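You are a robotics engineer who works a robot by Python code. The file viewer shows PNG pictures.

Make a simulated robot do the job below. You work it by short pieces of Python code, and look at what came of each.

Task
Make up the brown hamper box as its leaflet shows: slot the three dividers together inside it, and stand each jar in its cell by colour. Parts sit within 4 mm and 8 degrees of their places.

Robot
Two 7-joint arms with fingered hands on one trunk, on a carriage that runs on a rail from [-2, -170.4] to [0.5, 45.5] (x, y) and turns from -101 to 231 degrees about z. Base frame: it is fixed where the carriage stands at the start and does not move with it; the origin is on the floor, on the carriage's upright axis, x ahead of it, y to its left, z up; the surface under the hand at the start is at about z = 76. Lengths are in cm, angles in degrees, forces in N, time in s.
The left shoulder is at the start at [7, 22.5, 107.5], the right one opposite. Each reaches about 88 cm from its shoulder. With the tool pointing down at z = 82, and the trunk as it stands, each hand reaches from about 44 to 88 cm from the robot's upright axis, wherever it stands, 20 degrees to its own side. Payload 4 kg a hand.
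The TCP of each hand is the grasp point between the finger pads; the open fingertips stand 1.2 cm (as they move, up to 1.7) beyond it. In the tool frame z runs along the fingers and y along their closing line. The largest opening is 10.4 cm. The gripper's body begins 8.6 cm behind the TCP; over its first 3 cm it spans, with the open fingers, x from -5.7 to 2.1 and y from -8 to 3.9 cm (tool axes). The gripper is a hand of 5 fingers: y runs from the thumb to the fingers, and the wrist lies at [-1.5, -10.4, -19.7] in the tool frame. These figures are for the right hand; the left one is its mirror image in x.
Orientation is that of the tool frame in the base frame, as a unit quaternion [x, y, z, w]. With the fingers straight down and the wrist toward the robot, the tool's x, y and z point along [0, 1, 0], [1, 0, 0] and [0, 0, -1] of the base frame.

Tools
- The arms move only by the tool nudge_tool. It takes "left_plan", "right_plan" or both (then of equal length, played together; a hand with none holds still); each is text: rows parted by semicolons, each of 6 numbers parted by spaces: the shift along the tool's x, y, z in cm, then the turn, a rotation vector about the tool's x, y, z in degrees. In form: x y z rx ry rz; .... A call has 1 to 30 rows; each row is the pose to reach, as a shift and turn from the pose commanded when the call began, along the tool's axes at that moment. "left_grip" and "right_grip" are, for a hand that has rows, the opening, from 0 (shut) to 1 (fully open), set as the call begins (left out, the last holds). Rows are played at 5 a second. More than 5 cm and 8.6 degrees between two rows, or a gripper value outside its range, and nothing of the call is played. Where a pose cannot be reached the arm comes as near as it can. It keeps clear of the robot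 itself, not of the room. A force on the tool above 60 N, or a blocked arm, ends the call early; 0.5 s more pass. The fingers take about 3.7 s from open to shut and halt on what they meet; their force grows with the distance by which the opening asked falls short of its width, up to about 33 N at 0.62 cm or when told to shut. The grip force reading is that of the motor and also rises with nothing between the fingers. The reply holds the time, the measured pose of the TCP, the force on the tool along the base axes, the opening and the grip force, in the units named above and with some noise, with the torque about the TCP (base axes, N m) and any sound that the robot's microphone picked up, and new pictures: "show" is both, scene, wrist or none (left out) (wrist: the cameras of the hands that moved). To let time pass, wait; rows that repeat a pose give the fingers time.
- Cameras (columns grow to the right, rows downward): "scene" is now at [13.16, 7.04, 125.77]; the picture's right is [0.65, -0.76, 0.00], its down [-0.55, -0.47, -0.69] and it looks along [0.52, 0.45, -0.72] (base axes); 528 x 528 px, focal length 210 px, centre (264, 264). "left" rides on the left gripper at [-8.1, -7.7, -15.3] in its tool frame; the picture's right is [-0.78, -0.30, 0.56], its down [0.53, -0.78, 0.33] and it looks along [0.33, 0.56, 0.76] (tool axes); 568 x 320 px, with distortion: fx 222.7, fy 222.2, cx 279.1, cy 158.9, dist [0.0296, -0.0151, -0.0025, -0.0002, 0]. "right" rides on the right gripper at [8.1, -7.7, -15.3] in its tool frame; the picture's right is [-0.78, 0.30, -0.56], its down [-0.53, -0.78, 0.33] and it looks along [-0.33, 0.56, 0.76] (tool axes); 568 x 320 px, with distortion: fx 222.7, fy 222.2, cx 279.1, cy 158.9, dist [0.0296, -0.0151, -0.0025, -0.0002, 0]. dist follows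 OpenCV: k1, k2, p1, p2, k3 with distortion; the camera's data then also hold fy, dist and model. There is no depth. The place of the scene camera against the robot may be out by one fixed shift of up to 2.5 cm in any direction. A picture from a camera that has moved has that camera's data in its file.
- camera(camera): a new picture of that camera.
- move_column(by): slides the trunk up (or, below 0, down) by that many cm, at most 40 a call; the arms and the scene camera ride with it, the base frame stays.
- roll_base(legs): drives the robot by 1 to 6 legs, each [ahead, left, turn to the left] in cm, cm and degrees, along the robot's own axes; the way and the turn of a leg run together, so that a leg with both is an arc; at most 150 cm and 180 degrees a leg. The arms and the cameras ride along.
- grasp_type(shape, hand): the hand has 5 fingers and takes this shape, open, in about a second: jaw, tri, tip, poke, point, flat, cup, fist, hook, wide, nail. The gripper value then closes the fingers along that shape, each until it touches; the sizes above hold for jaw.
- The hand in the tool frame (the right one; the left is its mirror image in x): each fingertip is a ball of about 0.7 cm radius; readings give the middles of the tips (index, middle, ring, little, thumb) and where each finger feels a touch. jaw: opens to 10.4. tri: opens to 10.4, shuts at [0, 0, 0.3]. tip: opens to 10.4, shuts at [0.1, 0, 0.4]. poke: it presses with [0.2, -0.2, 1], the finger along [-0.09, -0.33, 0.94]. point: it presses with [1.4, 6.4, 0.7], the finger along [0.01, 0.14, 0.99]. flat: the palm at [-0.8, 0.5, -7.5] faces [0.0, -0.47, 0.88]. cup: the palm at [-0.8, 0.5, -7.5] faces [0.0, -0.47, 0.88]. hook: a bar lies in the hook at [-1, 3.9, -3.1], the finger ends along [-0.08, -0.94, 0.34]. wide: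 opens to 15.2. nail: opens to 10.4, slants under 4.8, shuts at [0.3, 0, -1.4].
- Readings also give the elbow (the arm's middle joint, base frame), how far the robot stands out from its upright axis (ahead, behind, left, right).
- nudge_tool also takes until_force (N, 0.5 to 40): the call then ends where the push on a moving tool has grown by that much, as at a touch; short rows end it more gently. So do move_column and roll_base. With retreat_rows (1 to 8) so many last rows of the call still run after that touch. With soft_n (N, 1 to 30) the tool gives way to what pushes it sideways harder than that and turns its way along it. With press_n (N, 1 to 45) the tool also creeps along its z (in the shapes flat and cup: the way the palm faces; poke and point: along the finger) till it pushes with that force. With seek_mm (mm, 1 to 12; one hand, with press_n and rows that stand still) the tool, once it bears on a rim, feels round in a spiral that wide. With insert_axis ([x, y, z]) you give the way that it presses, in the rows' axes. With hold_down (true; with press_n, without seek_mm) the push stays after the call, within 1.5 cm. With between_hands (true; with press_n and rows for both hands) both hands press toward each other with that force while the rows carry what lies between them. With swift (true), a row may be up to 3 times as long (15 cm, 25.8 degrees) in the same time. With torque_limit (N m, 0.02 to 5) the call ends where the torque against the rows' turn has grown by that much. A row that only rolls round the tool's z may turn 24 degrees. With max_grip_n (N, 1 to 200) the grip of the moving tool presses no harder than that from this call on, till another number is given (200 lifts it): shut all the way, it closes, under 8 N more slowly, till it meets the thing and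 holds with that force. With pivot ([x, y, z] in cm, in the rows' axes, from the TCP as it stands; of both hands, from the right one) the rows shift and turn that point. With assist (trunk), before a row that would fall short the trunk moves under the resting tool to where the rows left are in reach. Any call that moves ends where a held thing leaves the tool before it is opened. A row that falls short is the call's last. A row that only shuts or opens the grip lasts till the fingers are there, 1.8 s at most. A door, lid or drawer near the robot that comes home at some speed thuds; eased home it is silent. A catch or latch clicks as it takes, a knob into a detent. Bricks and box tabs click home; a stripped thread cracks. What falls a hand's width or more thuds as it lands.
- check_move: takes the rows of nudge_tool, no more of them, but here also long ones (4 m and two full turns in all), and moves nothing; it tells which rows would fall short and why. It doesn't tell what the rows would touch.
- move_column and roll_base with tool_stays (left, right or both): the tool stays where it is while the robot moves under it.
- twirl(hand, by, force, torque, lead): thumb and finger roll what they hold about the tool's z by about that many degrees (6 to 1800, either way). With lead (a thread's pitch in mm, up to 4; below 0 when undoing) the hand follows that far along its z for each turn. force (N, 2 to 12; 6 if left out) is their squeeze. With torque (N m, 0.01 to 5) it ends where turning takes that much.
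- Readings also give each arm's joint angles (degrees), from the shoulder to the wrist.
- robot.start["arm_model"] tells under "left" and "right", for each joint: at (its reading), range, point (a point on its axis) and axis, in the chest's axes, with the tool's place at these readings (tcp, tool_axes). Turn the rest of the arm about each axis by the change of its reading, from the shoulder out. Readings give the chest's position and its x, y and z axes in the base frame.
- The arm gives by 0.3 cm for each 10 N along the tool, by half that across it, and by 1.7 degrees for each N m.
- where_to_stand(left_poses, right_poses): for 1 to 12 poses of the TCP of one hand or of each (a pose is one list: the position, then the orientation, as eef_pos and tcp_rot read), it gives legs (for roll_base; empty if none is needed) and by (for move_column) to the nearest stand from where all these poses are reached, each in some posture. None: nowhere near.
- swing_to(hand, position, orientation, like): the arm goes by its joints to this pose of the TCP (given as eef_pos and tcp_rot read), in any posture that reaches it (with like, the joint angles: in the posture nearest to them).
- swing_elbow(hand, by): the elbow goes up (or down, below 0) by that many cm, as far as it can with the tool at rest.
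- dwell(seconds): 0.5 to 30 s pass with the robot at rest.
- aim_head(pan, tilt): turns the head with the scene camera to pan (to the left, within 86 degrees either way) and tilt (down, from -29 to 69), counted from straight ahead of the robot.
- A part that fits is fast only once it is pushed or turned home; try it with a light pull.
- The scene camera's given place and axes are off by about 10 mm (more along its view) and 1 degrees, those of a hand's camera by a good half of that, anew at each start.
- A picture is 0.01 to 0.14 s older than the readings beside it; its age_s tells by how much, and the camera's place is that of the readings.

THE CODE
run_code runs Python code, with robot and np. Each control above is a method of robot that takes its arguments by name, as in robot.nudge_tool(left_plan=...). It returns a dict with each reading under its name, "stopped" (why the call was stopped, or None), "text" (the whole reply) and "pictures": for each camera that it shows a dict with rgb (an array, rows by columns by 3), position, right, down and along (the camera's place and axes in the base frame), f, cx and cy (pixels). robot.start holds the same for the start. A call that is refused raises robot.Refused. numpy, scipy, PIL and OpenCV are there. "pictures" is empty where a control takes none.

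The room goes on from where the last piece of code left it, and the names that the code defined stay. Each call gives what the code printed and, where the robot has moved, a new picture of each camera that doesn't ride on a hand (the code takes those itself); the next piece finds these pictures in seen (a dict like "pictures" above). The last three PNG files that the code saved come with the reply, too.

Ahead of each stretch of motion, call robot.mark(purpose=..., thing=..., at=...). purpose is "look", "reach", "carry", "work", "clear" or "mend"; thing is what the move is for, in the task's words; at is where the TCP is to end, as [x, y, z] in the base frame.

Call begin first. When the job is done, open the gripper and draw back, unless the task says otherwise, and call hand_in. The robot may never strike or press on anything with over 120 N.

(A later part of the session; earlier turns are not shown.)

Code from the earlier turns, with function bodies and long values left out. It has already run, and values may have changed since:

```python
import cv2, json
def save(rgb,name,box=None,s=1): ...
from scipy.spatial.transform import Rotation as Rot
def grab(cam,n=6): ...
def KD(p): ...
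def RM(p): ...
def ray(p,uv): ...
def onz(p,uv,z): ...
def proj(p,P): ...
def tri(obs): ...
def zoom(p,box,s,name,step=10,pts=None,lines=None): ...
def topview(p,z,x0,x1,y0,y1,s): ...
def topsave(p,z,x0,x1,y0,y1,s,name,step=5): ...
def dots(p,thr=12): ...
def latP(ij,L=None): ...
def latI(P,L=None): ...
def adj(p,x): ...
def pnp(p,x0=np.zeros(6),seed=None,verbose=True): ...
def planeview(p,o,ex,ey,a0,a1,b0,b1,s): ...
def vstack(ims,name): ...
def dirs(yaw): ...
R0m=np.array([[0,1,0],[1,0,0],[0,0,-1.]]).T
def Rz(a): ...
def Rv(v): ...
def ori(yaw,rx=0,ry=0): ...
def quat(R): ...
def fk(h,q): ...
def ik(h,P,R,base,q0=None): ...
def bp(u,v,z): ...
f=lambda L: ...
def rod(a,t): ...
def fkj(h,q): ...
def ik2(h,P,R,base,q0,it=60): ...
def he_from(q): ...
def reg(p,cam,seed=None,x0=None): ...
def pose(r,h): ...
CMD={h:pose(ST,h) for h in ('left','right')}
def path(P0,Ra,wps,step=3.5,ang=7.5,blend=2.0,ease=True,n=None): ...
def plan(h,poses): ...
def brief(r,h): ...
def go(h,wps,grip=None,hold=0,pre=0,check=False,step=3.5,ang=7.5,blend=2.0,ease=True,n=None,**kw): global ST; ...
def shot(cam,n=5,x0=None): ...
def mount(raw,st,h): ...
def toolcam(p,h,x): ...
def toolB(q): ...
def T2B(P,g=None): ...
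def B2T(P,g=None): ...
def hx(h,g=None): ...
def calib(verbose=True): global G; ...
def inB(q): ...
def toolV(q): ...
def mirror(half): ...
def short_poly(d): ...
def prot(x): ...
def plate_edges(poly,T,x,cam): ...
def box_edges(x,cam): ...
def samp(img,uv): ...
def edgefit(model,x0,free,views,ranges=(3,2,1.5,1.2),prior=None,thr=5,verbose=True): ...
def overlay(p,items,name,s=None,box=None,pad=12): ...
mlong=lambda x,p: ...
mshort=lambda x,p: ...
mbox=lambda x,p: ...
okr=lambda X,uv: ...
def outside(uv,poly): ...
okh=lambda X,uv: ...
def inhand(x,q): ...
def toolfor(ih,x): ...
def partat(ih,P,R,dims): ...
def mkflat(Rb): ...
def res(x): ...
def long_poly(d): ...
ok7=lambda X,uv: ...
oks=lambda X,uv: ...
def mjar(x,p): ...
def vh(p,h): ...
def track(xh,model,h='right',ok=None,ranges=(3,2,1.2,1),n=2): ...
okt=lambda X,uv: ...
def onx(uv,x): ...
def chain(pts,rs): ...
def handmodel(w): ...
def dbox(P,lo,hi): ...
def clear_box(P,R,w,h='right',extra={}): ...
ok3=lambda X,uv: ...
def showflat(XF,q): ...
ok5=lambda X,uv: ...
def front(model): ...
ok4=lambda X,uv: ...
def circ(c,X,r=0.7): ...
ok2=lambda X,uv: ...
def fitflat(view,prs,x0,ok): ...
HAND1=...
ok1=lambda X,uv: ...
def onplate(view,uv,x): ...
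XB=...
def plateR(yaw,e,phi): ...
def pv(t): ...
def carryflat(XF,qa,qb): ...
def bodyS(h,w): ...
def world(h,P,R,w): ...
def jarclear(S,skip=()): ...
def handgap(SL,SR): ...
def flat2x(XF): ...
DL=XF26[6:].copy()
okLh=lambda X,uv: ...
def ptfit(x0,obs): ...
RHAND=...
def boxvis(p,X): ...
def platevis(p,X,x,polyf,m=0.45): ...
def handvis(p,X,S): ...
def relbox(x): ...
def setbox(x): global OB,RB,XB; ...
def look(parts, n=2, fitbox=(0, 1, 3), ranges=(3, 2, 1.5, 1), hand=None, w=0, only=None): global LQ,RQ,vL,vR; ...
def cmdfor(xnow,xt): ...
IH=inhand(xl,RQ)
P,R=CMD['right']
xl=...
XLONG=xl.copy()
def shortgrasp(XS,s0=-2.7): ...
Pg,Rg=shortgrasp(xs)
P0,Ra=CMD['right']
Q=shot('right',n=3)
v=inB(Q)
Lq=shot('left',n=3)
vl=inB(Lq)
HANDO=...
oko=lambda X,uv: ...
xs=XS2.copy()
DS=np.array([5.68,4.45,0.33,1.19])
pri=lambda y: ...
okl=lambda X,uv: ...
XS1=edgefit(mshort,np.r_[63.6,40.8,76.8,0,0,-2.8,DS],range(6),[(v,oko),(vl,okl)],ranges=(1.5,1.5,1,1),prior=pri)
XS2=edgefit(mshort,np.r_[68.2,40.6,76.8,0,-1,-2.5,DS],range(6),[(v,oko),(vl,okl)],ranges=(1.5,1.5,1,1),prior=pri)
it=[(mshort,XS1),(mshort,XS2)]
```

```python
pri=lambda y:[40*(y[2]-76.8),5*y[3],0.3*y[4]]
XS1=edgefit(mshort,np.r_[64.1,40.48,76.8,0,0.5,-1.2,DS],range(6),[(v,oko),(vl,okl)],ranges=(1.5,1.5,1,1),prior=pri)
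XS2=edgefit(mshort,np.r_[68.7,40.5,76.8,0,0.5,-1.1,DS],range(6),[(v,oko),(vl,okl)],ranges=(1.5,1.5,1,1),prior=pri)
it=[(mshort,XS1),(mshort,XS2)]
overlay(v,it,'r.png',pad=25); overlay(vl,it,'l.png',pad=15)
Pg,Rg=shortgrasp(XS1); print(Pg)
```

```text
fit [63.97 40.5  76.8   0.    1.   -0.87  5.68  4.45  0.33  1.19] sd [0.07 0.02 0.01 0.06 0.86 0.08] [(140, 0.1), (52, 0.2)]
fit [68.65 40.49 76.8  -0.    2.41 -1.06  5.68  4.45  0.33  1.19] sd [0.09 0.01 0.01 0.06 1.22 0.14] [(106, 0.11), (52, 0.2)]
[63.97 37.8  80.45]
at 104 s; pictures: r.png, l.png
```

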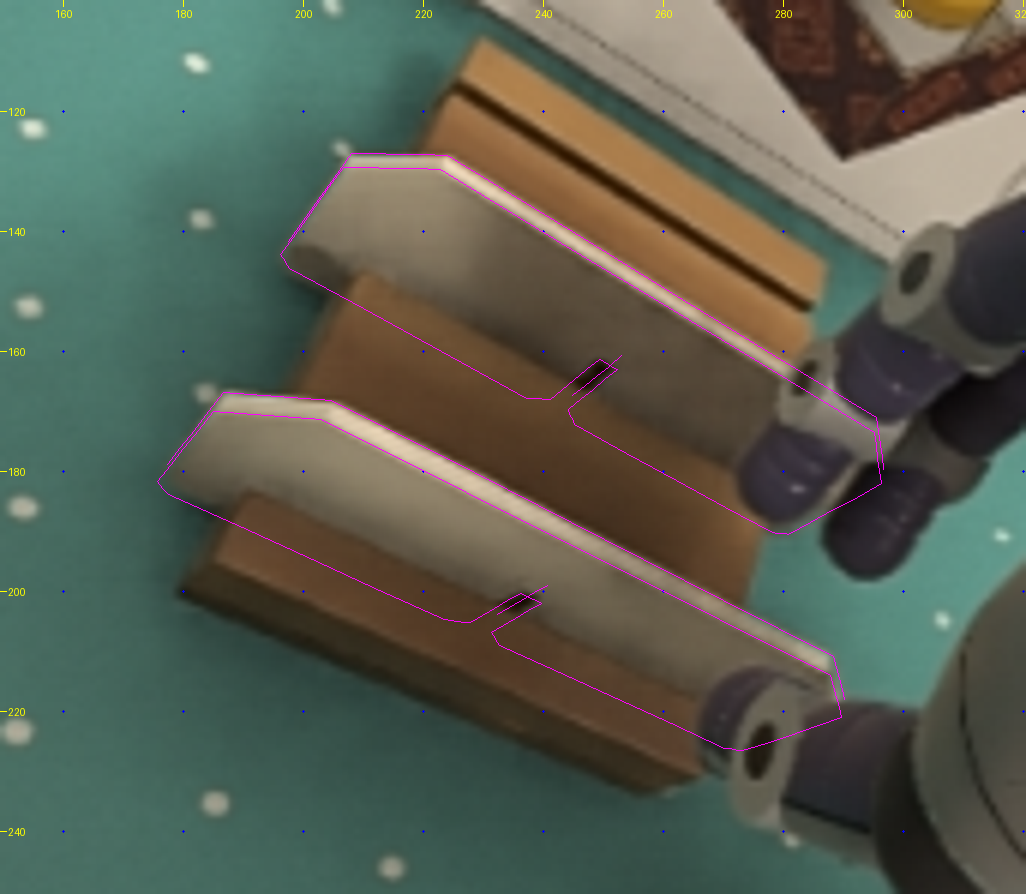

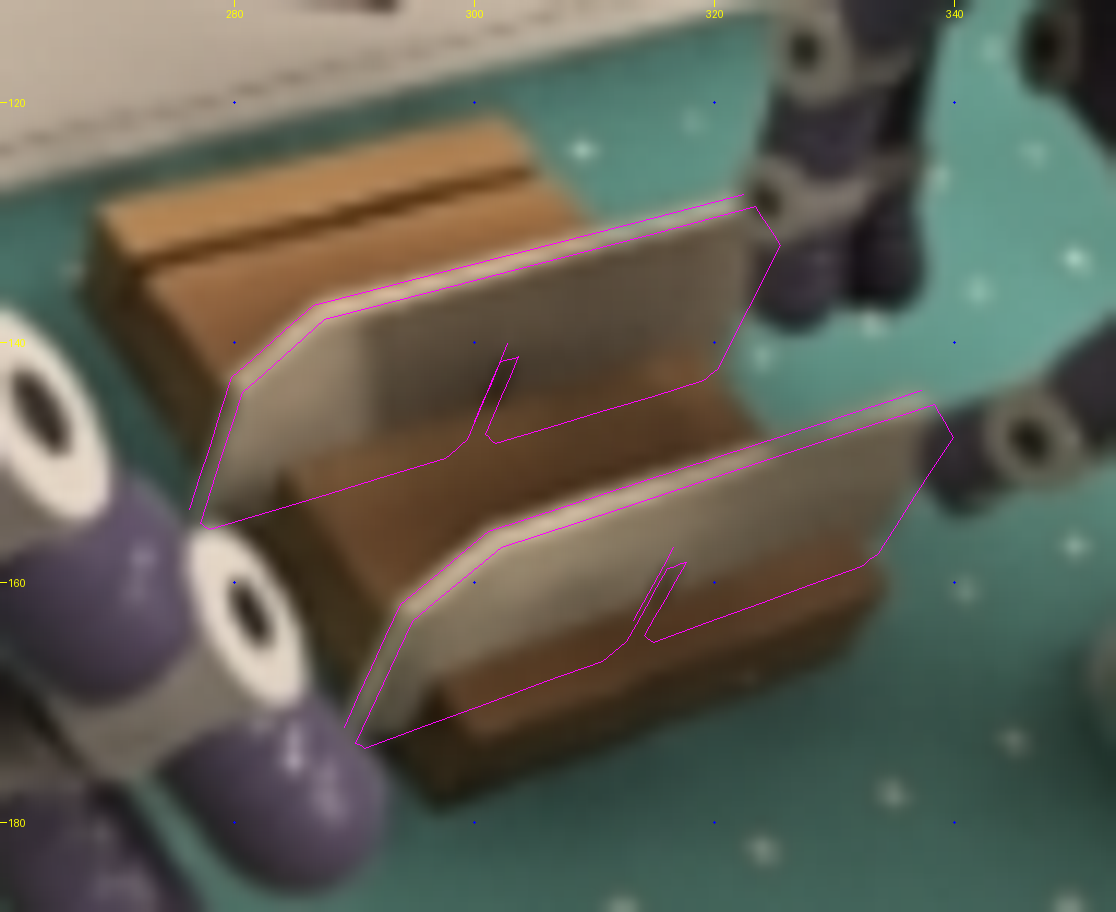

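```python
Pg=Pg+[-0.1,0,0]
robot.mark(purpose="reach",thing="first short divider",at=Pg.tolist())
r=go('right',[(Pg+[0,0,2],Rg,1),(Pg,Rg,1)],blend=0.5)
r=go('right',[(Pg,Rg)],grip=0,hold=3)
Q=shot('right',n=2); v=inB(Q)
x=edgefit(mshort,XS1,range(6),[(v,lambda X,uv:okr(X,uv)&outside(uv,RHAND))],ranges=(2,1.5,1,1),prior=pri)
IH=inhand(x,Q); print(partat(IH,np.zeros(3),R0m,DS)[:6])
overlay(v,[(mshort,x)],'r.png',pad=25)
def slotpose(sgn,z): return np.r_[(XLONG[:3]+prot(XLONG)@[0,sgn*2.87,3])[:2],z,0,0,XB[3]+90]
Ph,Rh=toolfor(IH,slotpose(1,86.3))
W=[(Pg+[0,0,2.2],Rg,0.8),(Pg+[-2,0,9],Rg,2.5),(Ph+[3,0,1.5],Rh),(Ph,Rh,1.8)]
go('right',W+[(Ph-[0,0,9.9],Rh,3)],check=True,blend=1.5)
```

```text
t 105.0 stop None right [64.   37.76 80.43] err [ 0.13 -0.04 -0.02] [-0.07 -0.05  0.2 ] F [0.2, -0.9, 0.1] w 1.95 0.0 q [96.0, 18.9, -125.4, 91.5, -132.6, 60.5, -71.8]
   tips [[0.83, 1.67, 0.38], [-0.92, 1.7, 0.41], [-2.54, -0.63, -5.63], [-3.73, -0.82, -6.19], [0.03, -1.87, 0.28]] {"right joints allow a turn about the tool's z of": [120.0, -50.0]}
t 106.8 stop None right [64.03 37.73 80.45] err [ 0.16 -0.07 -0.  ] [-0.24 -0.21  0.19] F [0.2, -0.4, 0.1] w 0.03 33.3 q [96.0, 19.0, -125.4, 91.5, -132.7, 60.6, -71.8]
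   tips [[0.9, 0.36, 0.46], [-0.82, 0.54, 0.32], [-2.44, -0.71, -6.31], [-3.61, -0.67, -6.97], [0.11, -0.66, 0.18]] {'left_mean force': [0.08, -0.24, 0.02], 'right_mean force': [0.13, -0.03, 0.21], 'right_touch': [[0.95, 0.04, 0.44], [-0.88, 0.12, 0.3], None, None, [0.12, -0.31, 0.25]], "right joints allow a turn about the tool's z of": [120.0, -50.0]}
pnp [-1.14  0.82  0.02 -0.29 -0.33  1.31] n 36 36 rms 0.168
   pred [-1.21  0.75  0.03 -0.14 -0.07  1.46]
fit [64.11 40.59 76.8  -0.01  0.32  1.85  5.68  4.45  0.33  1.19] sd [0.05 0.01 0.01 0.06 0.7  0.11] [(100, 0.21)]
[-0.45  2.78 -3.59  0.57  4.51  4.3 ]
22 every row is in reach
right fingertips at the last pose, as now bent (base frame): [[47.2, 42.8, 79.6], [48.8, 42.2, 79.7], [49.7, 40.0, 86.2], [50.7, 39.6, 86.8], [47.5, 41.5, 79.7]]
at 107 s; pictures: scene, r.png
```

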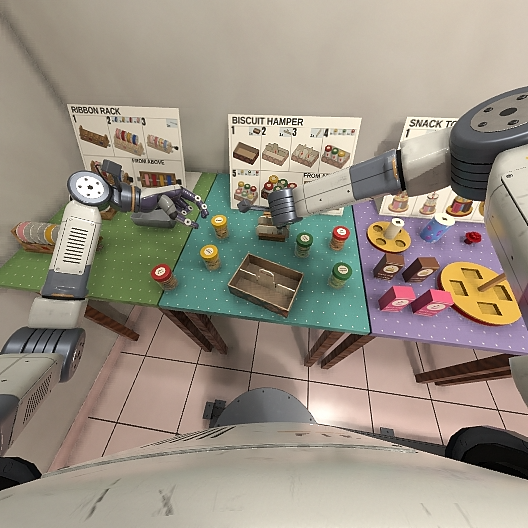

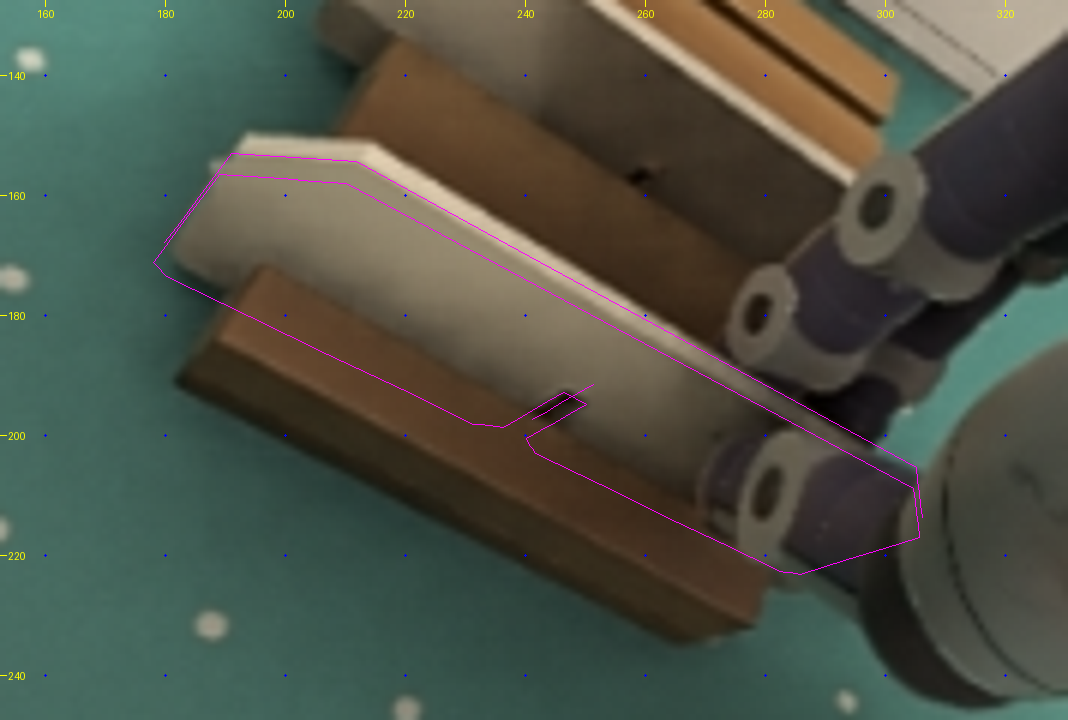

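```python
def coarse(model,x0,views,hp=3.3,span=(0.3,4,3,0.2,2)):
    # search small turns about the pinch for the best edge contrast
    pre=[]
    for p,ok in views:
        E,vis=model(x0,p); I=[];T=[]
        for i in np.nonzero(vis)[0]:
            l=np.linalg.norm(np.diff(proj(p,E[i]),axis=0))
            if 6<l<900: ts=np.arange(2.2,l-2,3)/l; I+=[i]*len(ts);T+=list(ts)
        I=np.array(I);T=np.array(T)[:,None]; X=E[I,0]*(1-T)+E[I,1]*T; uv=proj(p,X)
        d=proj(p,X+1e-3*(E[I,1]-E[I,0]))-uv; d/=np.linalg.norm(d,axis=1)[:,None]
        m=ok(X,uv) if ok else np.ones(len(X),bool)
        im=p['rgb'].astype(np.float32)
        if m.any(): pre.append((p,(X[m]-x0[:3])@prot(x0),np.c_[-d[:,1],d[:,0]][m],cv2.Sobel(im,-1,1,0)/8,cv2.Sobel(im,-1,0,1)/8))
    def mk(z):
        R=prot(x0)@Rv([z[4],z[2],z[1]]); o=x0[:3]+prot(x0)@[z[0],z[3],hp]-R@[0,0,hp]; return o,R
    def sc(z):
        o,R=mk(z); s=0
        for p,Xl,nn,gx,gy in pre:
            uv=proj(p,Xl@R.T+o).astype(np.float32)[None]
            g=cv2.remap(gx,uv,None,cv2.INTER_LINEAR)[0]*nn[:,:1]+cv2.remap(gy,uv,None,cv2.INTER_LINEAR)[0]*nn[:,1:]
            s+=np.sqrt(np.linalg.norm(g,axis=1)).sum()
        return s
    rng=np.random.default_rng(0); Zs=rng.uniform(-1,1,(1500,5))*span; Zs[0]=0; S=np.array([sc(z) for z in Zs])
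    for k in (0.25,0.1):
        top=Zs[np.argsort(-S)[:6]]; Z2=np.repeat(top,60,0)+rng.normal(0,k,(360,5))*span; Zs=np.r_[Zs,Z2]; S=np.r_[S,[sc(z) for z in Z2]]
    o,R=mk(Zs[S.argmax()]); return np.r_[o,Rot.from_matrix(R).as_euler('xyz',degrees=True),x0[6:]]
_edgefit=edgefit; USE_COARSE=False
def edgefit(model,x0,free,views,**k):
    if USE_COARSE and model is not mbox: x0=coarse(model,np.array(x0,float),views); k['ranges']=(1.3,1.2,1)
    return _edgefit(model,x0,free,views,**k)
USE_COARSE=True
x=edgefit(mshort,XS1,range(6),[(v,lambda X,uv:okr(X,uv)&outside(uv,RHAND))])
IH=inhand(x,Q); print(partat(IH,np.zeros(3),R0m,DS)[:6])
overlay(v,[(mshort,x)],'a.png',pad=25)
Ph,Rh=toolfor(IH,slotpose(1,86.3))
W=[(Pg+[0,0,2.2],Rg,0.8),(Pg+[-2,0,9],Rg,2.5),(Ph+[3,0,1.5],Rh),(Ph,Rh,1.8)]
robot.mark(purpose="carry",thing="first short divider",at=(Ph-[0,0,9.9]).tolist())
r=go('right',W,blend=1.5)
xs,_=look([[(IH,DS),short_poly],[XLONG,long_poly]],only=[0])
IH=inhand(xs,RQ); print(partat(IH,np.zeros(3),R0m,DS)[:6])
```

```text
fit [63.97 40.59 76.73  0.48  4.28 -0.9   5.68  4.45  0.33  1.19] sd [0.04 0.02 0.08 0.39 0.71 0.25] [(149, 0.09)]
[-0.6   2.78 -3.65  0.86  8.5   1.56]
t 111.1 stop None right [47.75 42.22 90.  ] err [-0.11  0.14 -0.03] [-0.2  -0.3  -0.09] F [-0.4, 0.1, -0.2] w 0.03 33.0 q [108.7, 35.8, -124.6, 119.1, -123.6, 22.9, -133.8]
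   tips [[0.9, 0.36, 0.46], [-0.78, 0.48, 0.46], [-2.43, -0.41, -6.52], [-3.65, -0.64, -7.14], [0.11, -0.66, 0.18]] {'right_touch': [[0.91, -0.01, 0.36], [-0.81, 0.1, 0.39], None, None, [0.1, -0.3, 0.24]], "right joints allow a turn about the tool's z of": [340.0, -10.0]}
dots 96 58 toolV-cmd [-0.    0.19 -0.06]
fit [ 44.38  40.24  81.01 -18.1    5.7    8.49   0.33   4.6 ] sd [0.   0.   0.02] [(273, 0.1), (364, 0.1)]
part 0 u,v,z,roll,lean,yaw [-0.02  2.99 86.3  -1.15 -0.8  90.58]
[-0.61  2.75 -3.56  0.27  7.5   2.  ]
at 111 s; pictures: scene, a.png, l.png, r.png
```

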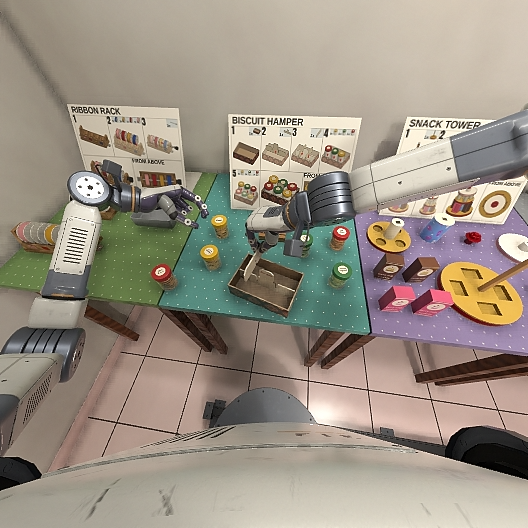

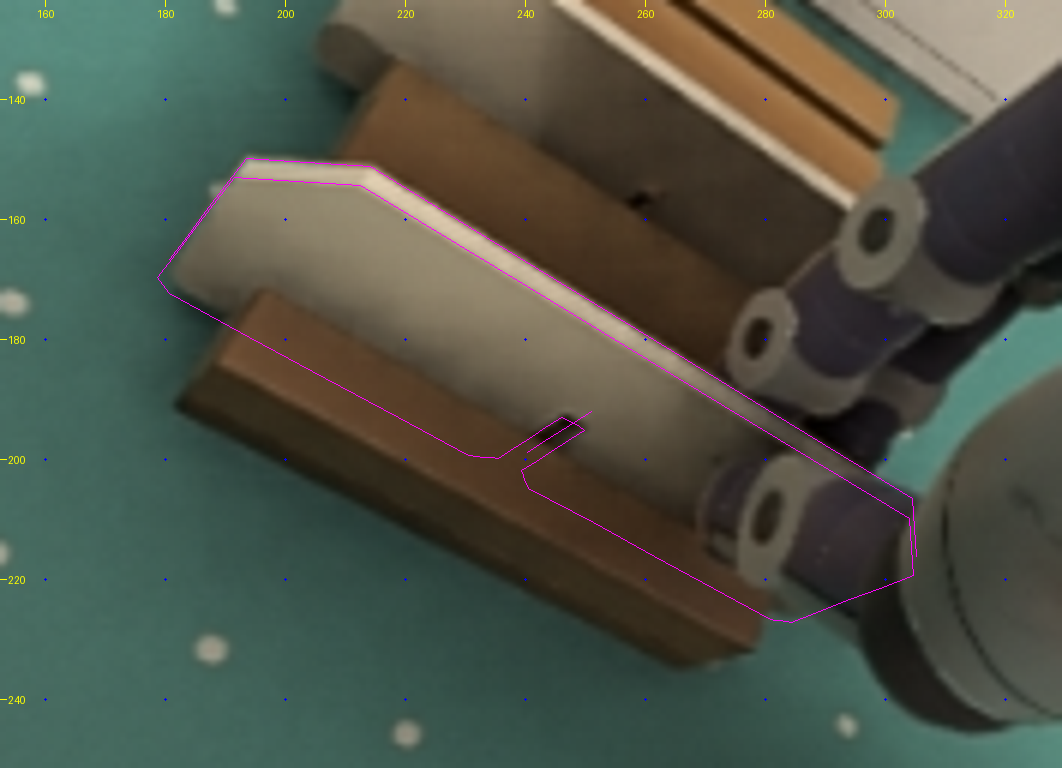

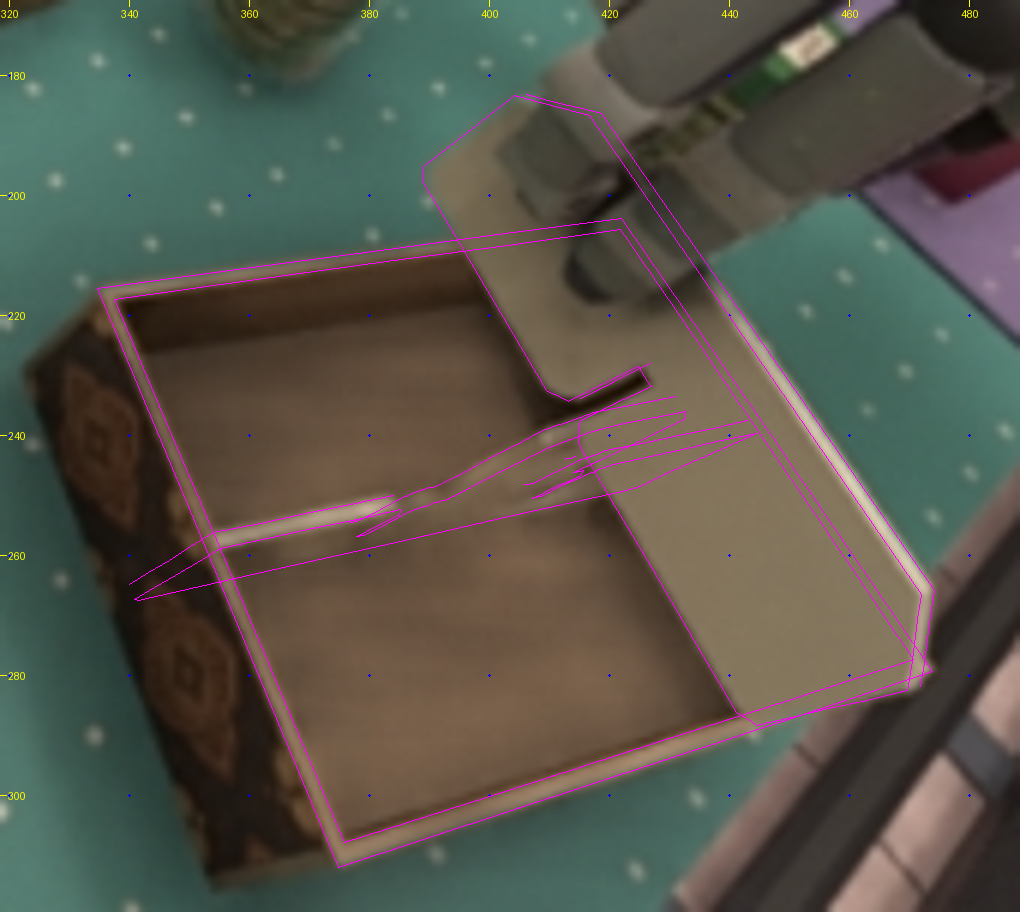

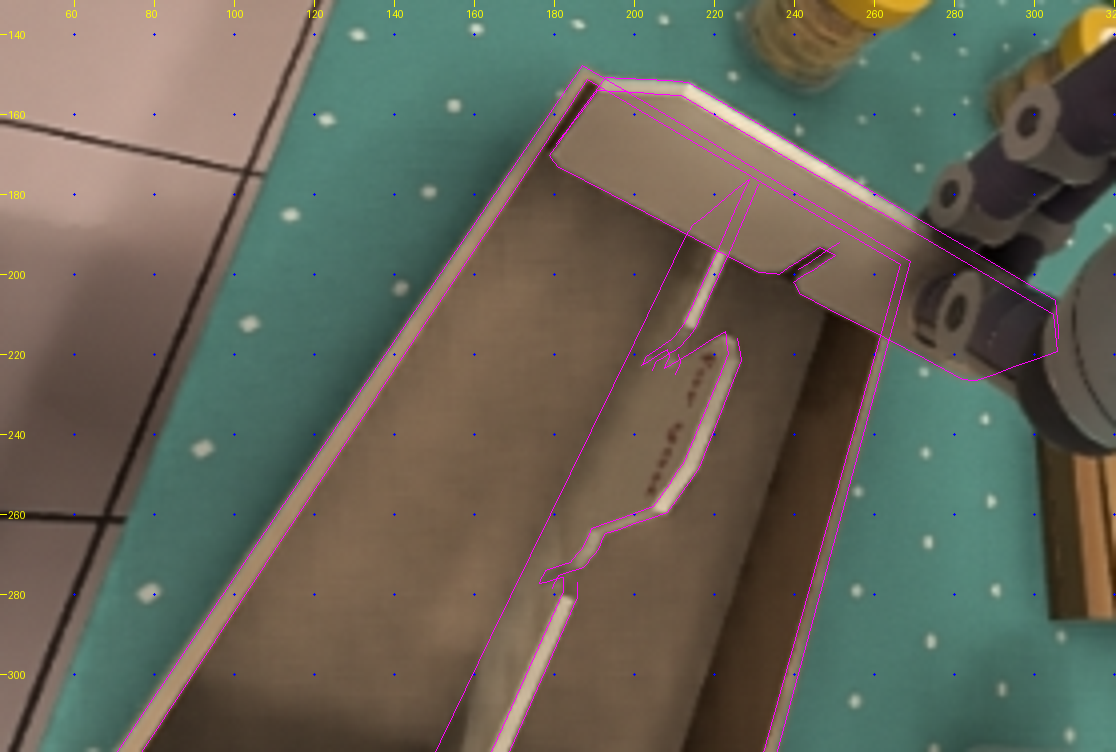

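```python
USE_COARSE=False
P1,R=cmdfor(xs,slotpose(1,81.45))
r=go('right',[(P1+[0,0,3.5],R,0.9),(P1,R,0.9)],blend=0.5)
xs,_=look([[(IH,DS),short_poly],[XLONG,long_poly]],only=[0],ranges=(1.5,1.2,1))
IH=inhand(xs,RQ); print(partat(IH,np.zeros(3),R0m,DS)[:6]); print('target',relbox(slotpose(1,81.45)))
```

```text
t 112.9 stop None right [47.82 41.96 85.21] err [-0.07  0.01  0.09] [-0.11 -0.17  0.34] F [0.2, -0.8, 0.4] w 0.03 32.8 q [100.1, 36.1, -123.3, 116.1, -130.5, 22.7, -132.6]
   tips [[0.9, 0.36, 0.46], [-0.92, 0.51, 0.38], [-2.43, -0.41, -6.52], [-3.65, -0.64, -7.14], [0.11, -0.66, 0.18]] {'right_touch': [[0.89, -0.02, 0.45], [-0.95, 0.07, 0.28], None, None, [0.12, -0.27, 0.34]], "right joints allow a turn about the tool's z of": [350.0, -20.0]}
dots 88 58 toolV-cmd [ 0.05  0.01 -0.02]
fit [ 44.39  40.24  81.01 -18.13   5.7    8.49   0.33   4.6 ] sd [0.   0.   0.02] [(349, 0.11), (479, 0.1)]
part 0 u,v,z,roll,lean,yaw [ 0.17  2.71 81.49 -0.3  -0.08 89.46]
[-0.59  2.66 -3.56 -0.23  7.61  1.13]
target [-0.03  2.85 81.45  0.    0.   90.  ]
at 113 s; pictures: scene, l.png, r.png
```

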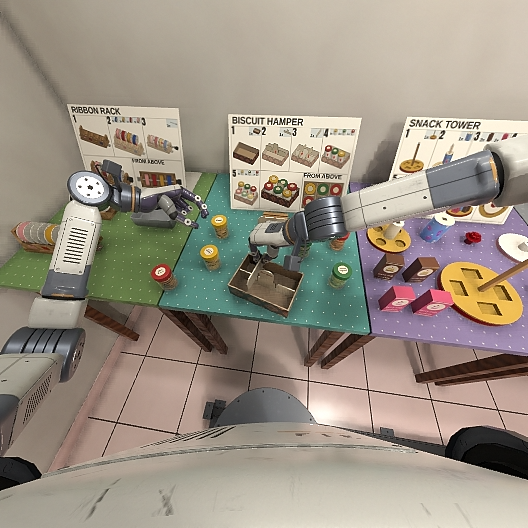

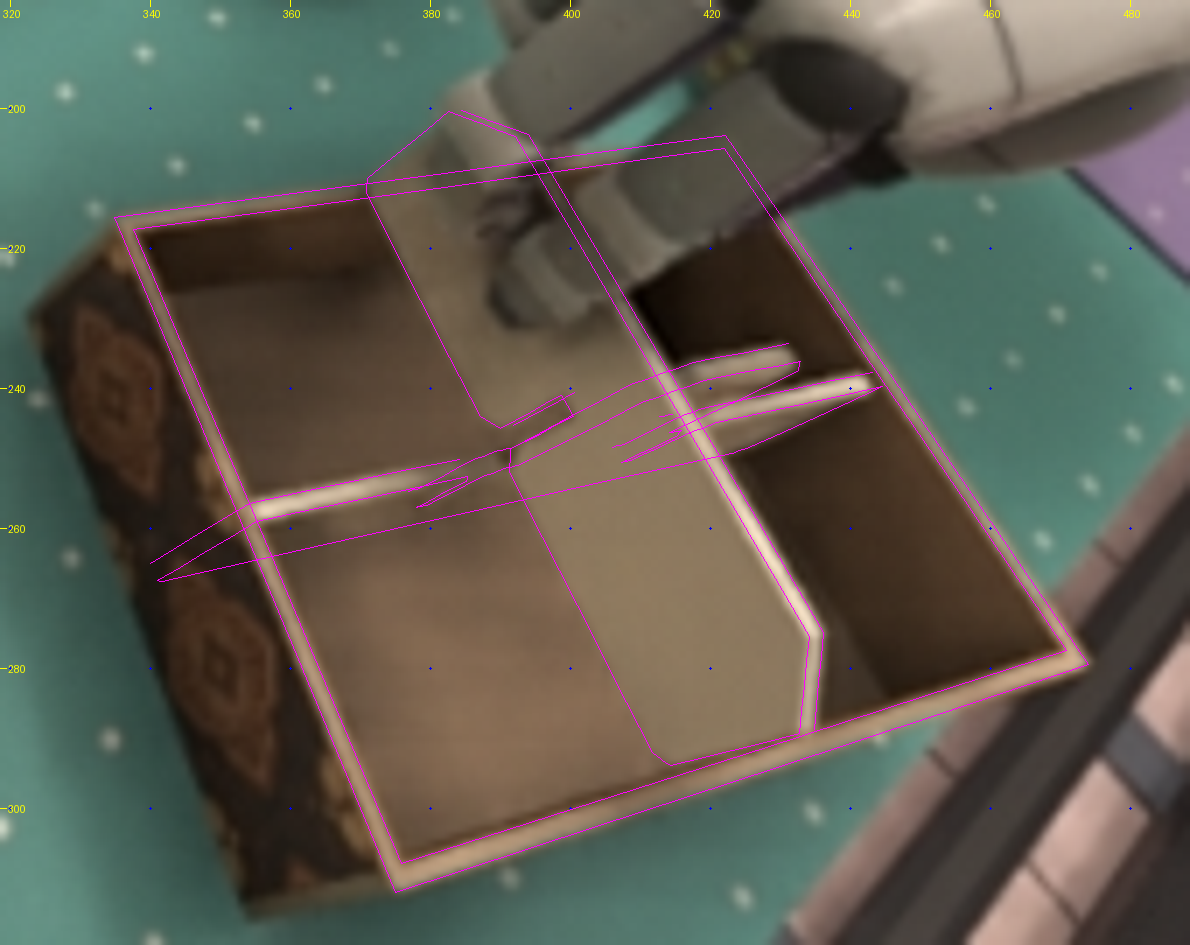

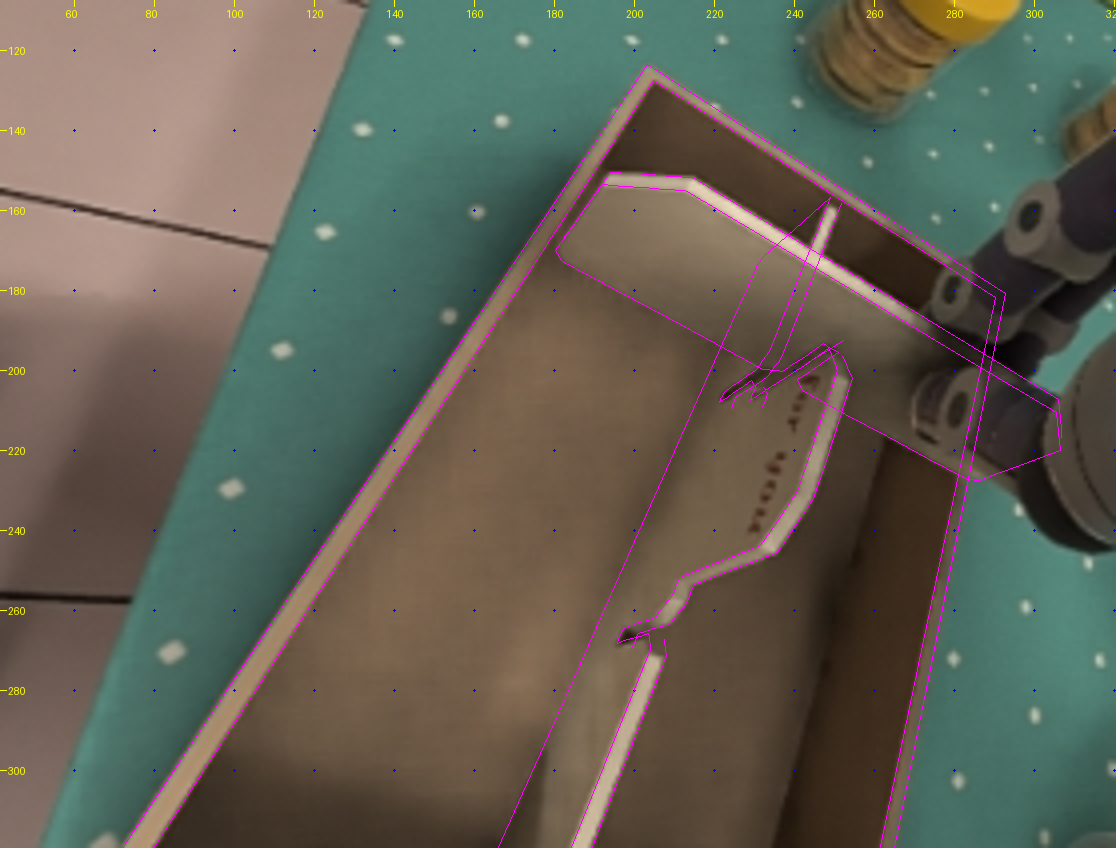

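```python
xs,xl=look([[xs,short_poly],[XLONG,long_poly]],ranges=(1.5,1.2,1))
XLONG[:6]=(XLONG[:6]+xl[:6])/2
P1,R=cmdfor(xs,slotpose(1,81.1))
r=go('right',[(P1,R,0.2)],blend=0.01)
xs,_=look([[(IH,DS),short_poly],[XLONG,long_poly]],only=[0],ranges=(1.5,1.2,1))
IH=inhand(xs,RQ); print(partat(IH,np.zeros(3),R0m,DS)[:6]); print('target',relbox(slotpose(1,81.1)))
```

```text
dots 87 58 toolV-cmd [ 0.05  0.01 -0.02]
fit [ 44.39  40.24  81.01 -18.13   5.7    8.49   0.33   4.6 ] sd [0.   0.   0.01] [(355, 0.11), (506, 0.1)]
part 0 u,v,z,roll,lean,yaw [ 0.17  2.71 81.49 -0.3  -0.11 89.46]
part 1 u,v,z,roll,lean,yaw [-0.01 -0.03 76.37 -0.17  0.   -0.14]
t 114.0 stop None right [47.76 42.02 84.7 ] err [-0.03 -0.14 -0.01] [-0.18 -0.27  0.16] F [-0.1, 0.1, -0.1] w 0.03 33.3 q [99.6, 35.7, -123.5, 115.6, -130.5, 22.2, -132.9]
   tips [[0.9, 0.36, 0.46], [-0.92, 0.51, 0.38], [-2.43, -0.41, -6.52], [-3.65, -0.64, -7.14], [0.11, -0.66, 0.18]] {'right_touch': [[0.93, 0.06, 0.4], [-1.01, 0.12, 0.26], None, None, [0.1, -0.35, 0.29]], "right joints allow a turn about the tool's z of": [350.0, -20.0]}
dots 88 57 toolV-cmd [ 0.09 -0.04 -0.04]
fit [ 44.4   40.24  81.01 -18.1    5.7    8.49   0.33   4.6 ] sd [0.   0.   0.02] [(347, 0.11), (478, 0.1)]
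part 0 u,v,z,roll,lean,yaw [ 0.05  2.82 81.07 -0.15  0.01 89.86]
[-0.59  2.65 -3.56 -0.25  7.59  1.13]
target [-0.01  2.85 81.1   0.    0.   90.  ]
at 114 s; pictures: scene, l.png, r.png
```

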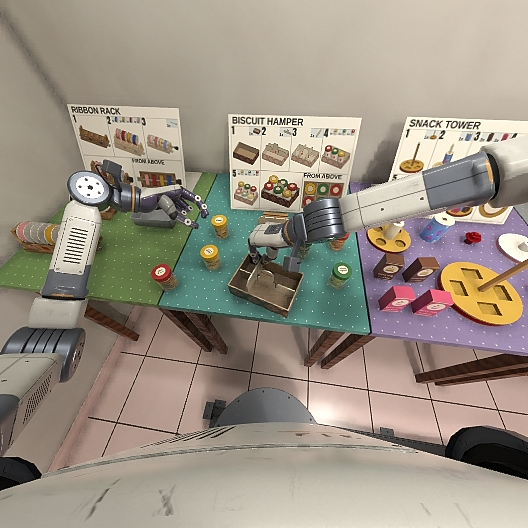

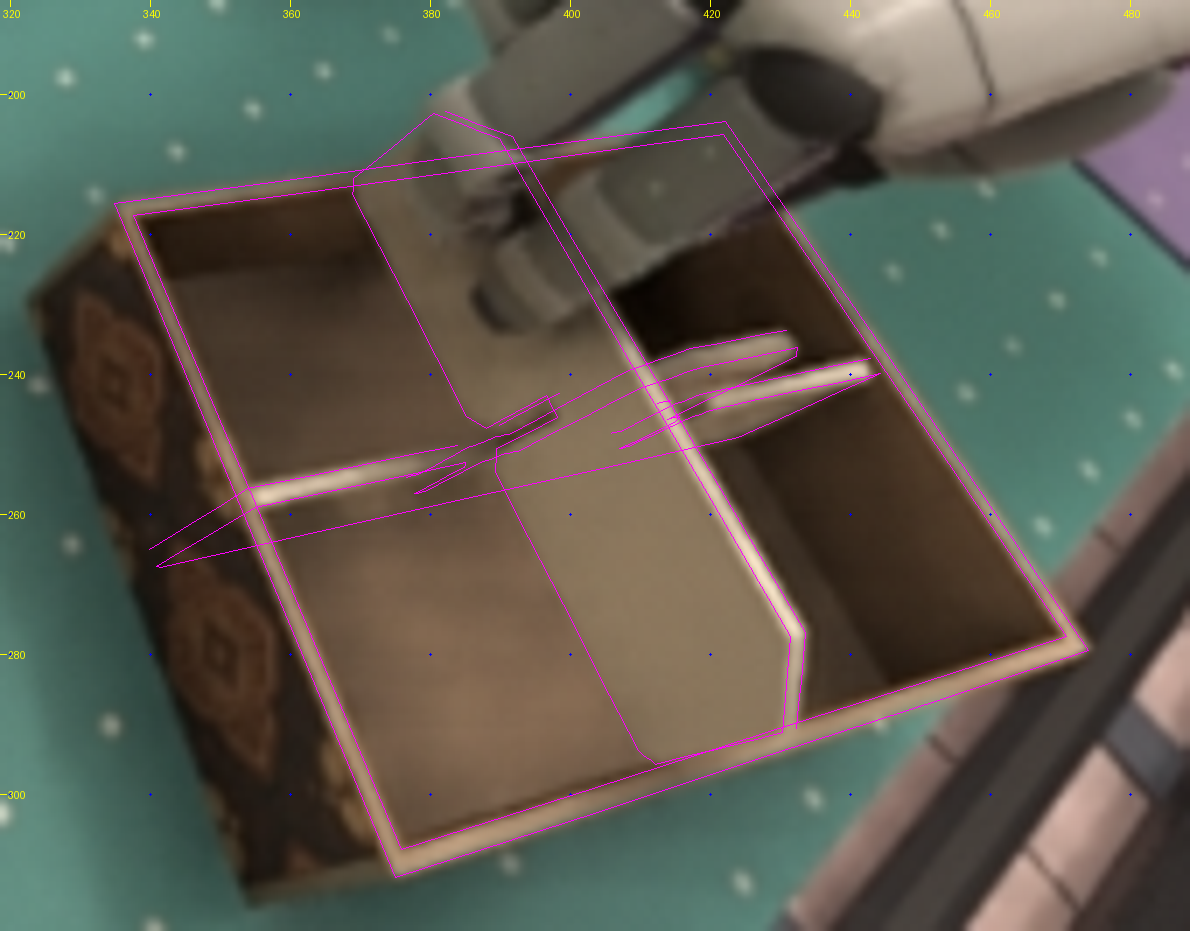

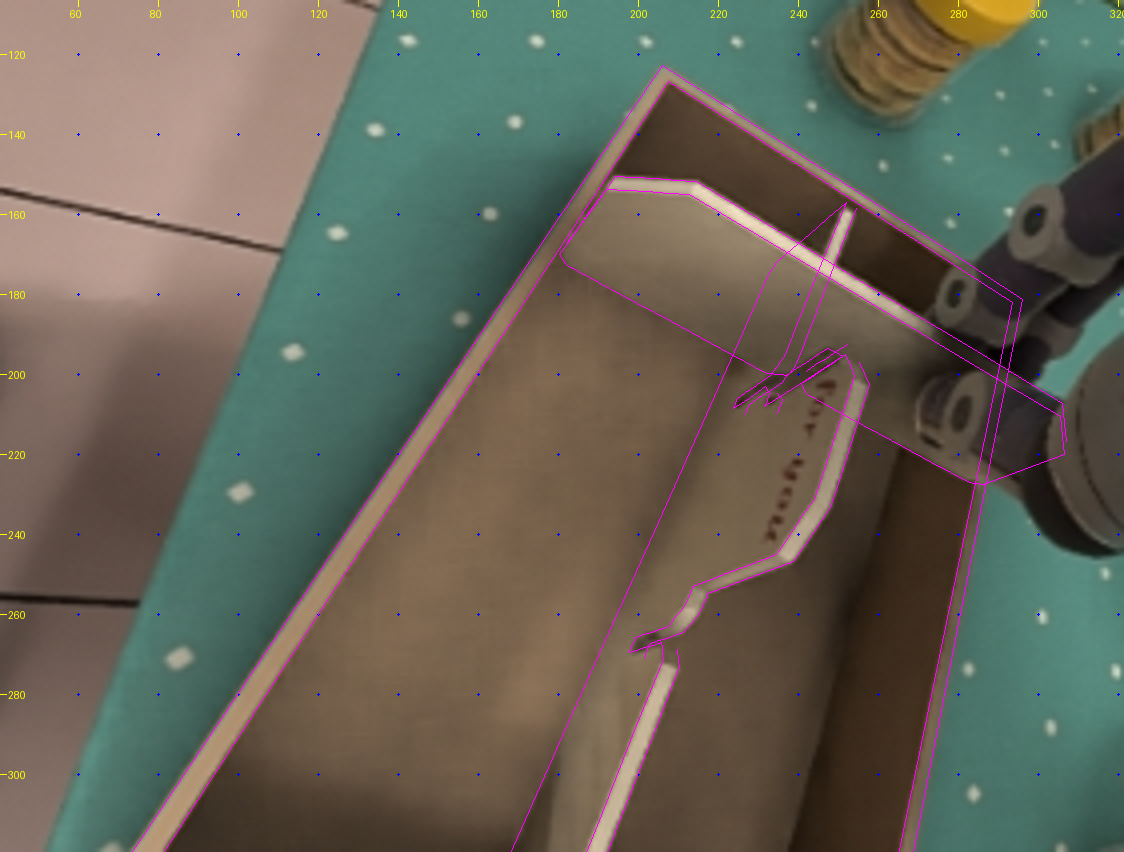

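```python
P1,R=cmdfor(xs,slotpose(1,80.85))
robot.mark(purpose="work",thing="first short divider",at=(P1-[0,0,4.45]).tolist())
r=go('right',[(P1,R,0.25),(P1-[0,0,3.1],R,0.35)],blend=0.01,ease=False,until_force=5)
xs,xl=look([[(IH,DS),short_poly],[XLONG,long_poly]],ranges=(2,1.5,1.2,1))
IH=inhand(xs,RQ); print(partat(IH,np.zeros(3),R0m,DS)[:6])
```

```text
t 116.4 stop None right [47.74 42.27 81.4 ] err [-0.01  0.06  0.02] [-0.17 -0.07  0.04] F [0.4, -0.8, -0.9] w 0.03 33.0 q [93.6, 35.2, -122.2, 112.9, -135.1, 22.1, -132.3]
   tips [[0.9, 0.36, 0.46], [-0.92, 0.51, 0.38], [-2.43, -0.41, -6.52], [-3.65, -0.64, -7.14], [0.11, -0.66, 0.18]] {'right_touch': [[0.78, -0.02, 0.48], [-0.91, 0.11, 0.37], None, None, [0.1, -0.32, 0.32]], "right joints allow a turn about the tool's z of": [350.0, -20.0]}
dots 86 53 toolV-cmd [ 0.05  0.05 -0.  ]
fit [ 44.34  40.3   81.01 -18.03   5.7    8.49   0.33   4.6 ] sd [0.   0.   0.01] [(366, 0.2), (533, 0.1)]
part 0 u,v,z,roll,lean,yaw [-0.01  2.86 77.79  0.48  0.34 90.14]
part 1 u,v,z,roll,lean,yaw [-0.02 -0.04 76.39 -0.1  -0.01 -0.1 ]
[-0.61  2.64 -3.58 -0.04  7.76  1.37]
at 116 s; pictures: scene, l.png, r.png
```

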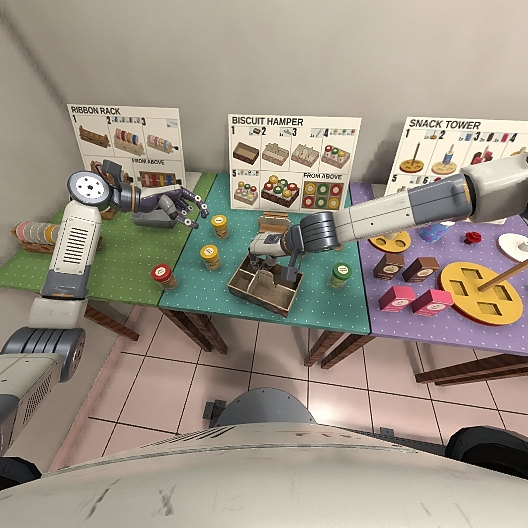

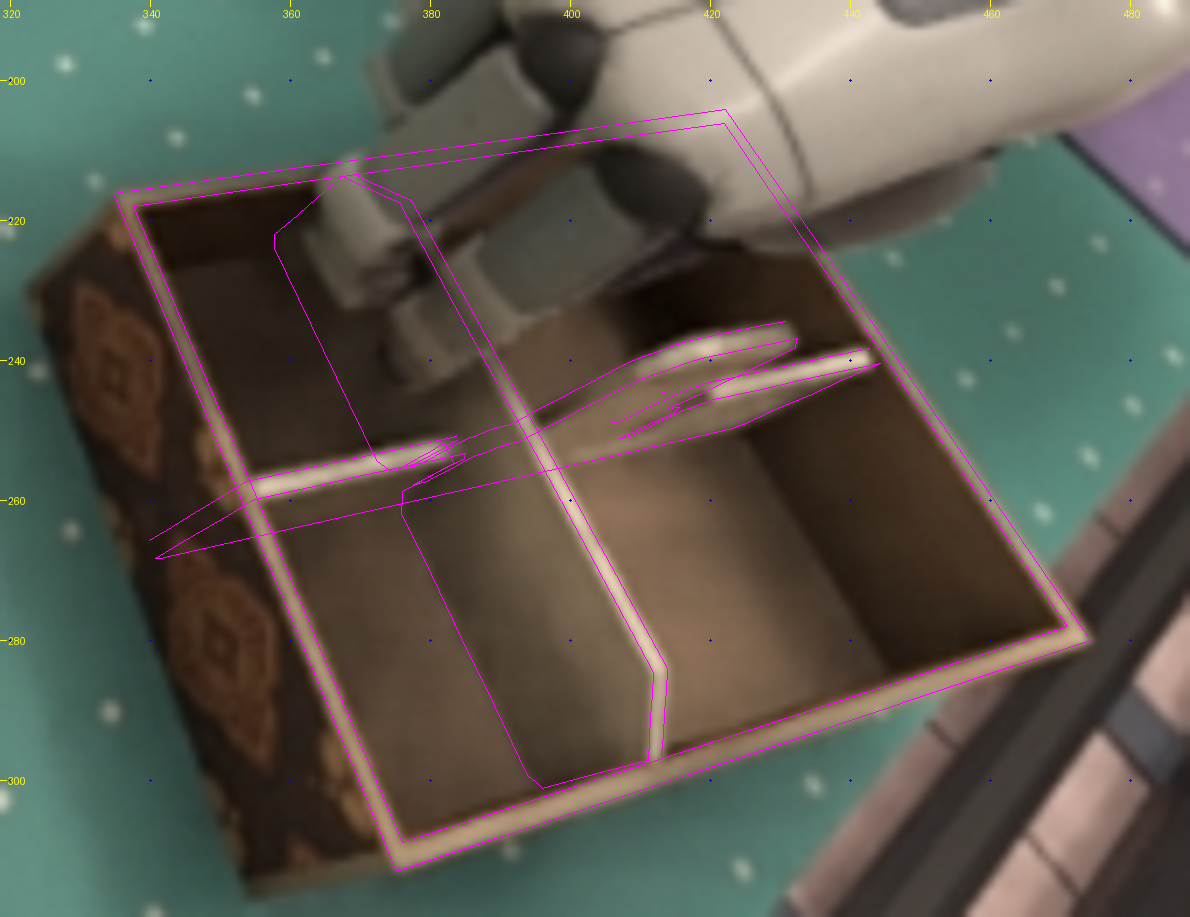

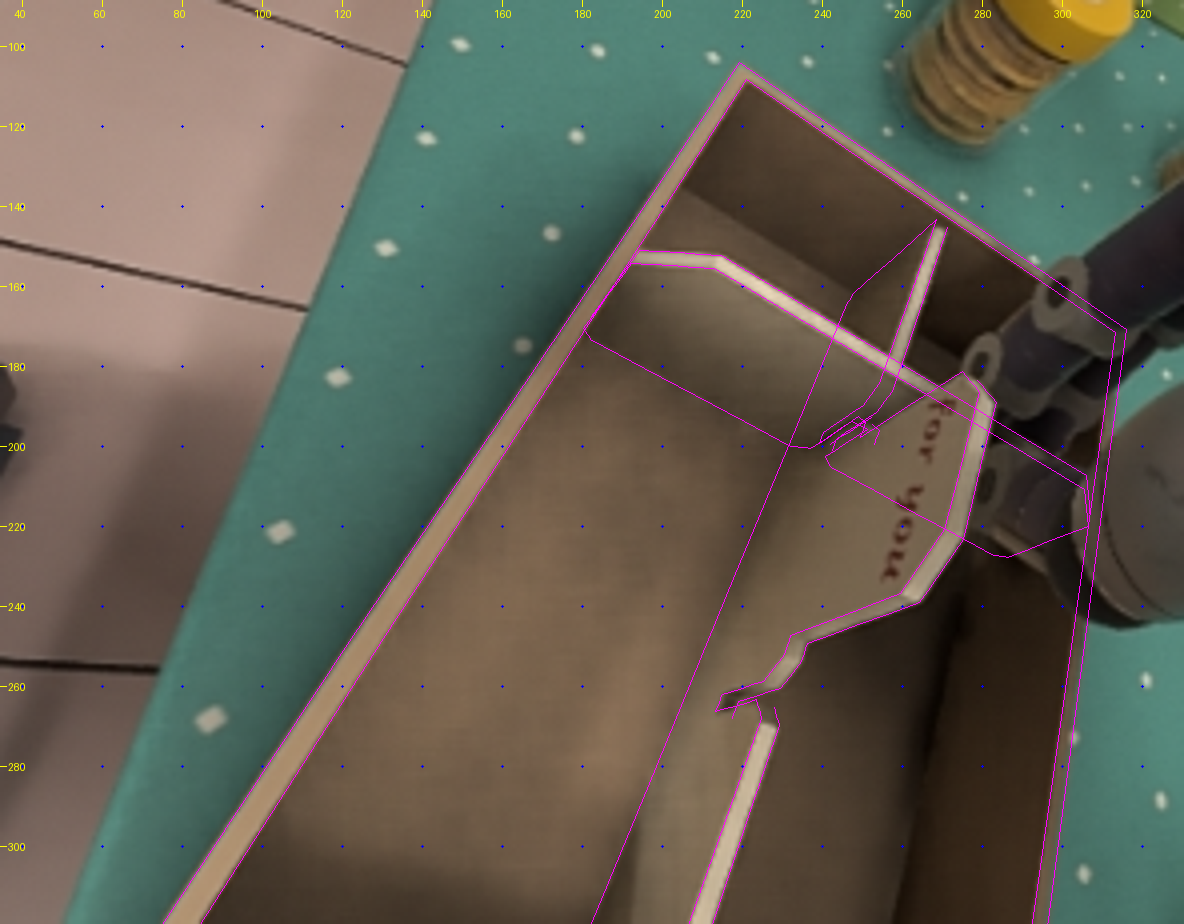

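```python
P,R=CMD['right']
r=go('right',[(P-[0,0,1.0],R,0.35),(P-[0,0,1.55],R,0.14)],blend=0.01,ease=False,until_force=4)
xs,xl=look([[(IH,DS),short_poly],[xl,long_poly]],ranges=(2,1.5,1.2,1))
if xs[2]<76.55:
    robot.mark(purpose="clear",thing="first short divider",at=(CMD['right'][0]+[0,0,7]).tolist())
    r=go('right',[CMD['right']],grip=0.2,hold=2)
    xs,xl=look([[xs,short_poly],[xl,long_poly]],ranges=(2,1.5,1.2,1),w=2,hand=HANDO)
XLONG=xl.copy(); XA=xs.copy()
```

```text
t 118.0 stop None right [47.79 42.23 79.91] err [0.04 0.02 0.08] [-0.06 -0.09  0.04] F [0.1, -0.2, 3.4] w 0.03 33.0 q [90.9, 35.2, -121.6, 111.5, -137.2, 21.7, -132.3]
   tips [[0.9, 0.36, 0.46], [-0.92, 0.51, 0.38], [-2.43, -0.41, -6.52], [-3.65, -0.64, -7.14], [0.11, -0.66, 0.18]] {'right_touch': [[0.82, -0.03, 0.41], [-0.88, 0.08, 0.27], None, None, [0.19, -0.32, 0.36]], "right joints allow a turn about the tool's z of": [360.0, -20.0]}
dots 92 50 toolV-cmd [ 0.14 -0.03  0.13]
fit [ 44.37  40.29  81.01 -18.12   5.7    8.49   0.33   4.6 ] sd [0.   0.   0.01] [(371, 0.11), (577, 0.1)]
part 0 u,v,z,roll,lean,yaw [ 0.09  2.8  76.37  0.18  0.36 90.16]
part 1 u,v,z,roll,lean,yaw [ 0.01 -0.04 76.37 -0.15 -0.05 -0.28]
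t 119.5 stop None right [47.74 42.21 79.66] err [-0.01 -0.   -0.17] [-0.17 -0.07  0.04] F [0.4, 0.6, 0.6] w 2.22 0.0 q [90.7, 35.2, -121.5, 111.4, -137.4, 21.8, -132.3]
   tips [[0.86, 1.82, 0.42], [-0.88, 1.72, 0.38], [-2.42, -0.71, -5.44], [-3.67, -0.79, -6.26], [-0.07, -1.92, 0.28]] {'left_mean force': [0.06, -0.14, 0.19], 'right_mean force': [0.12, -0.07, 1.38], "right joints allow a turn about the tool's z of": [360.0, -20.0]}
dots 90 45 toolV-cmd [ 0.13 -0.04 -0.06]
fit [ 44.38  40.29  81.01 -18.12   5.7    8.49   0.33   4.6 ] sd [0.   0.   0.01] [(365, 0.19), (551, 0.1)]
part 0 u,v,z,roll,lean,yaw [ 0.08  2.81 76.36  0.12 -0.07 90.18]
part 1 u,v,z,roll,lean,yaw [ 0.01 -0.07 76.38 -0.19 -0.09 -0.28]
at 120 s; pictures: scene, l.png, r.png
```

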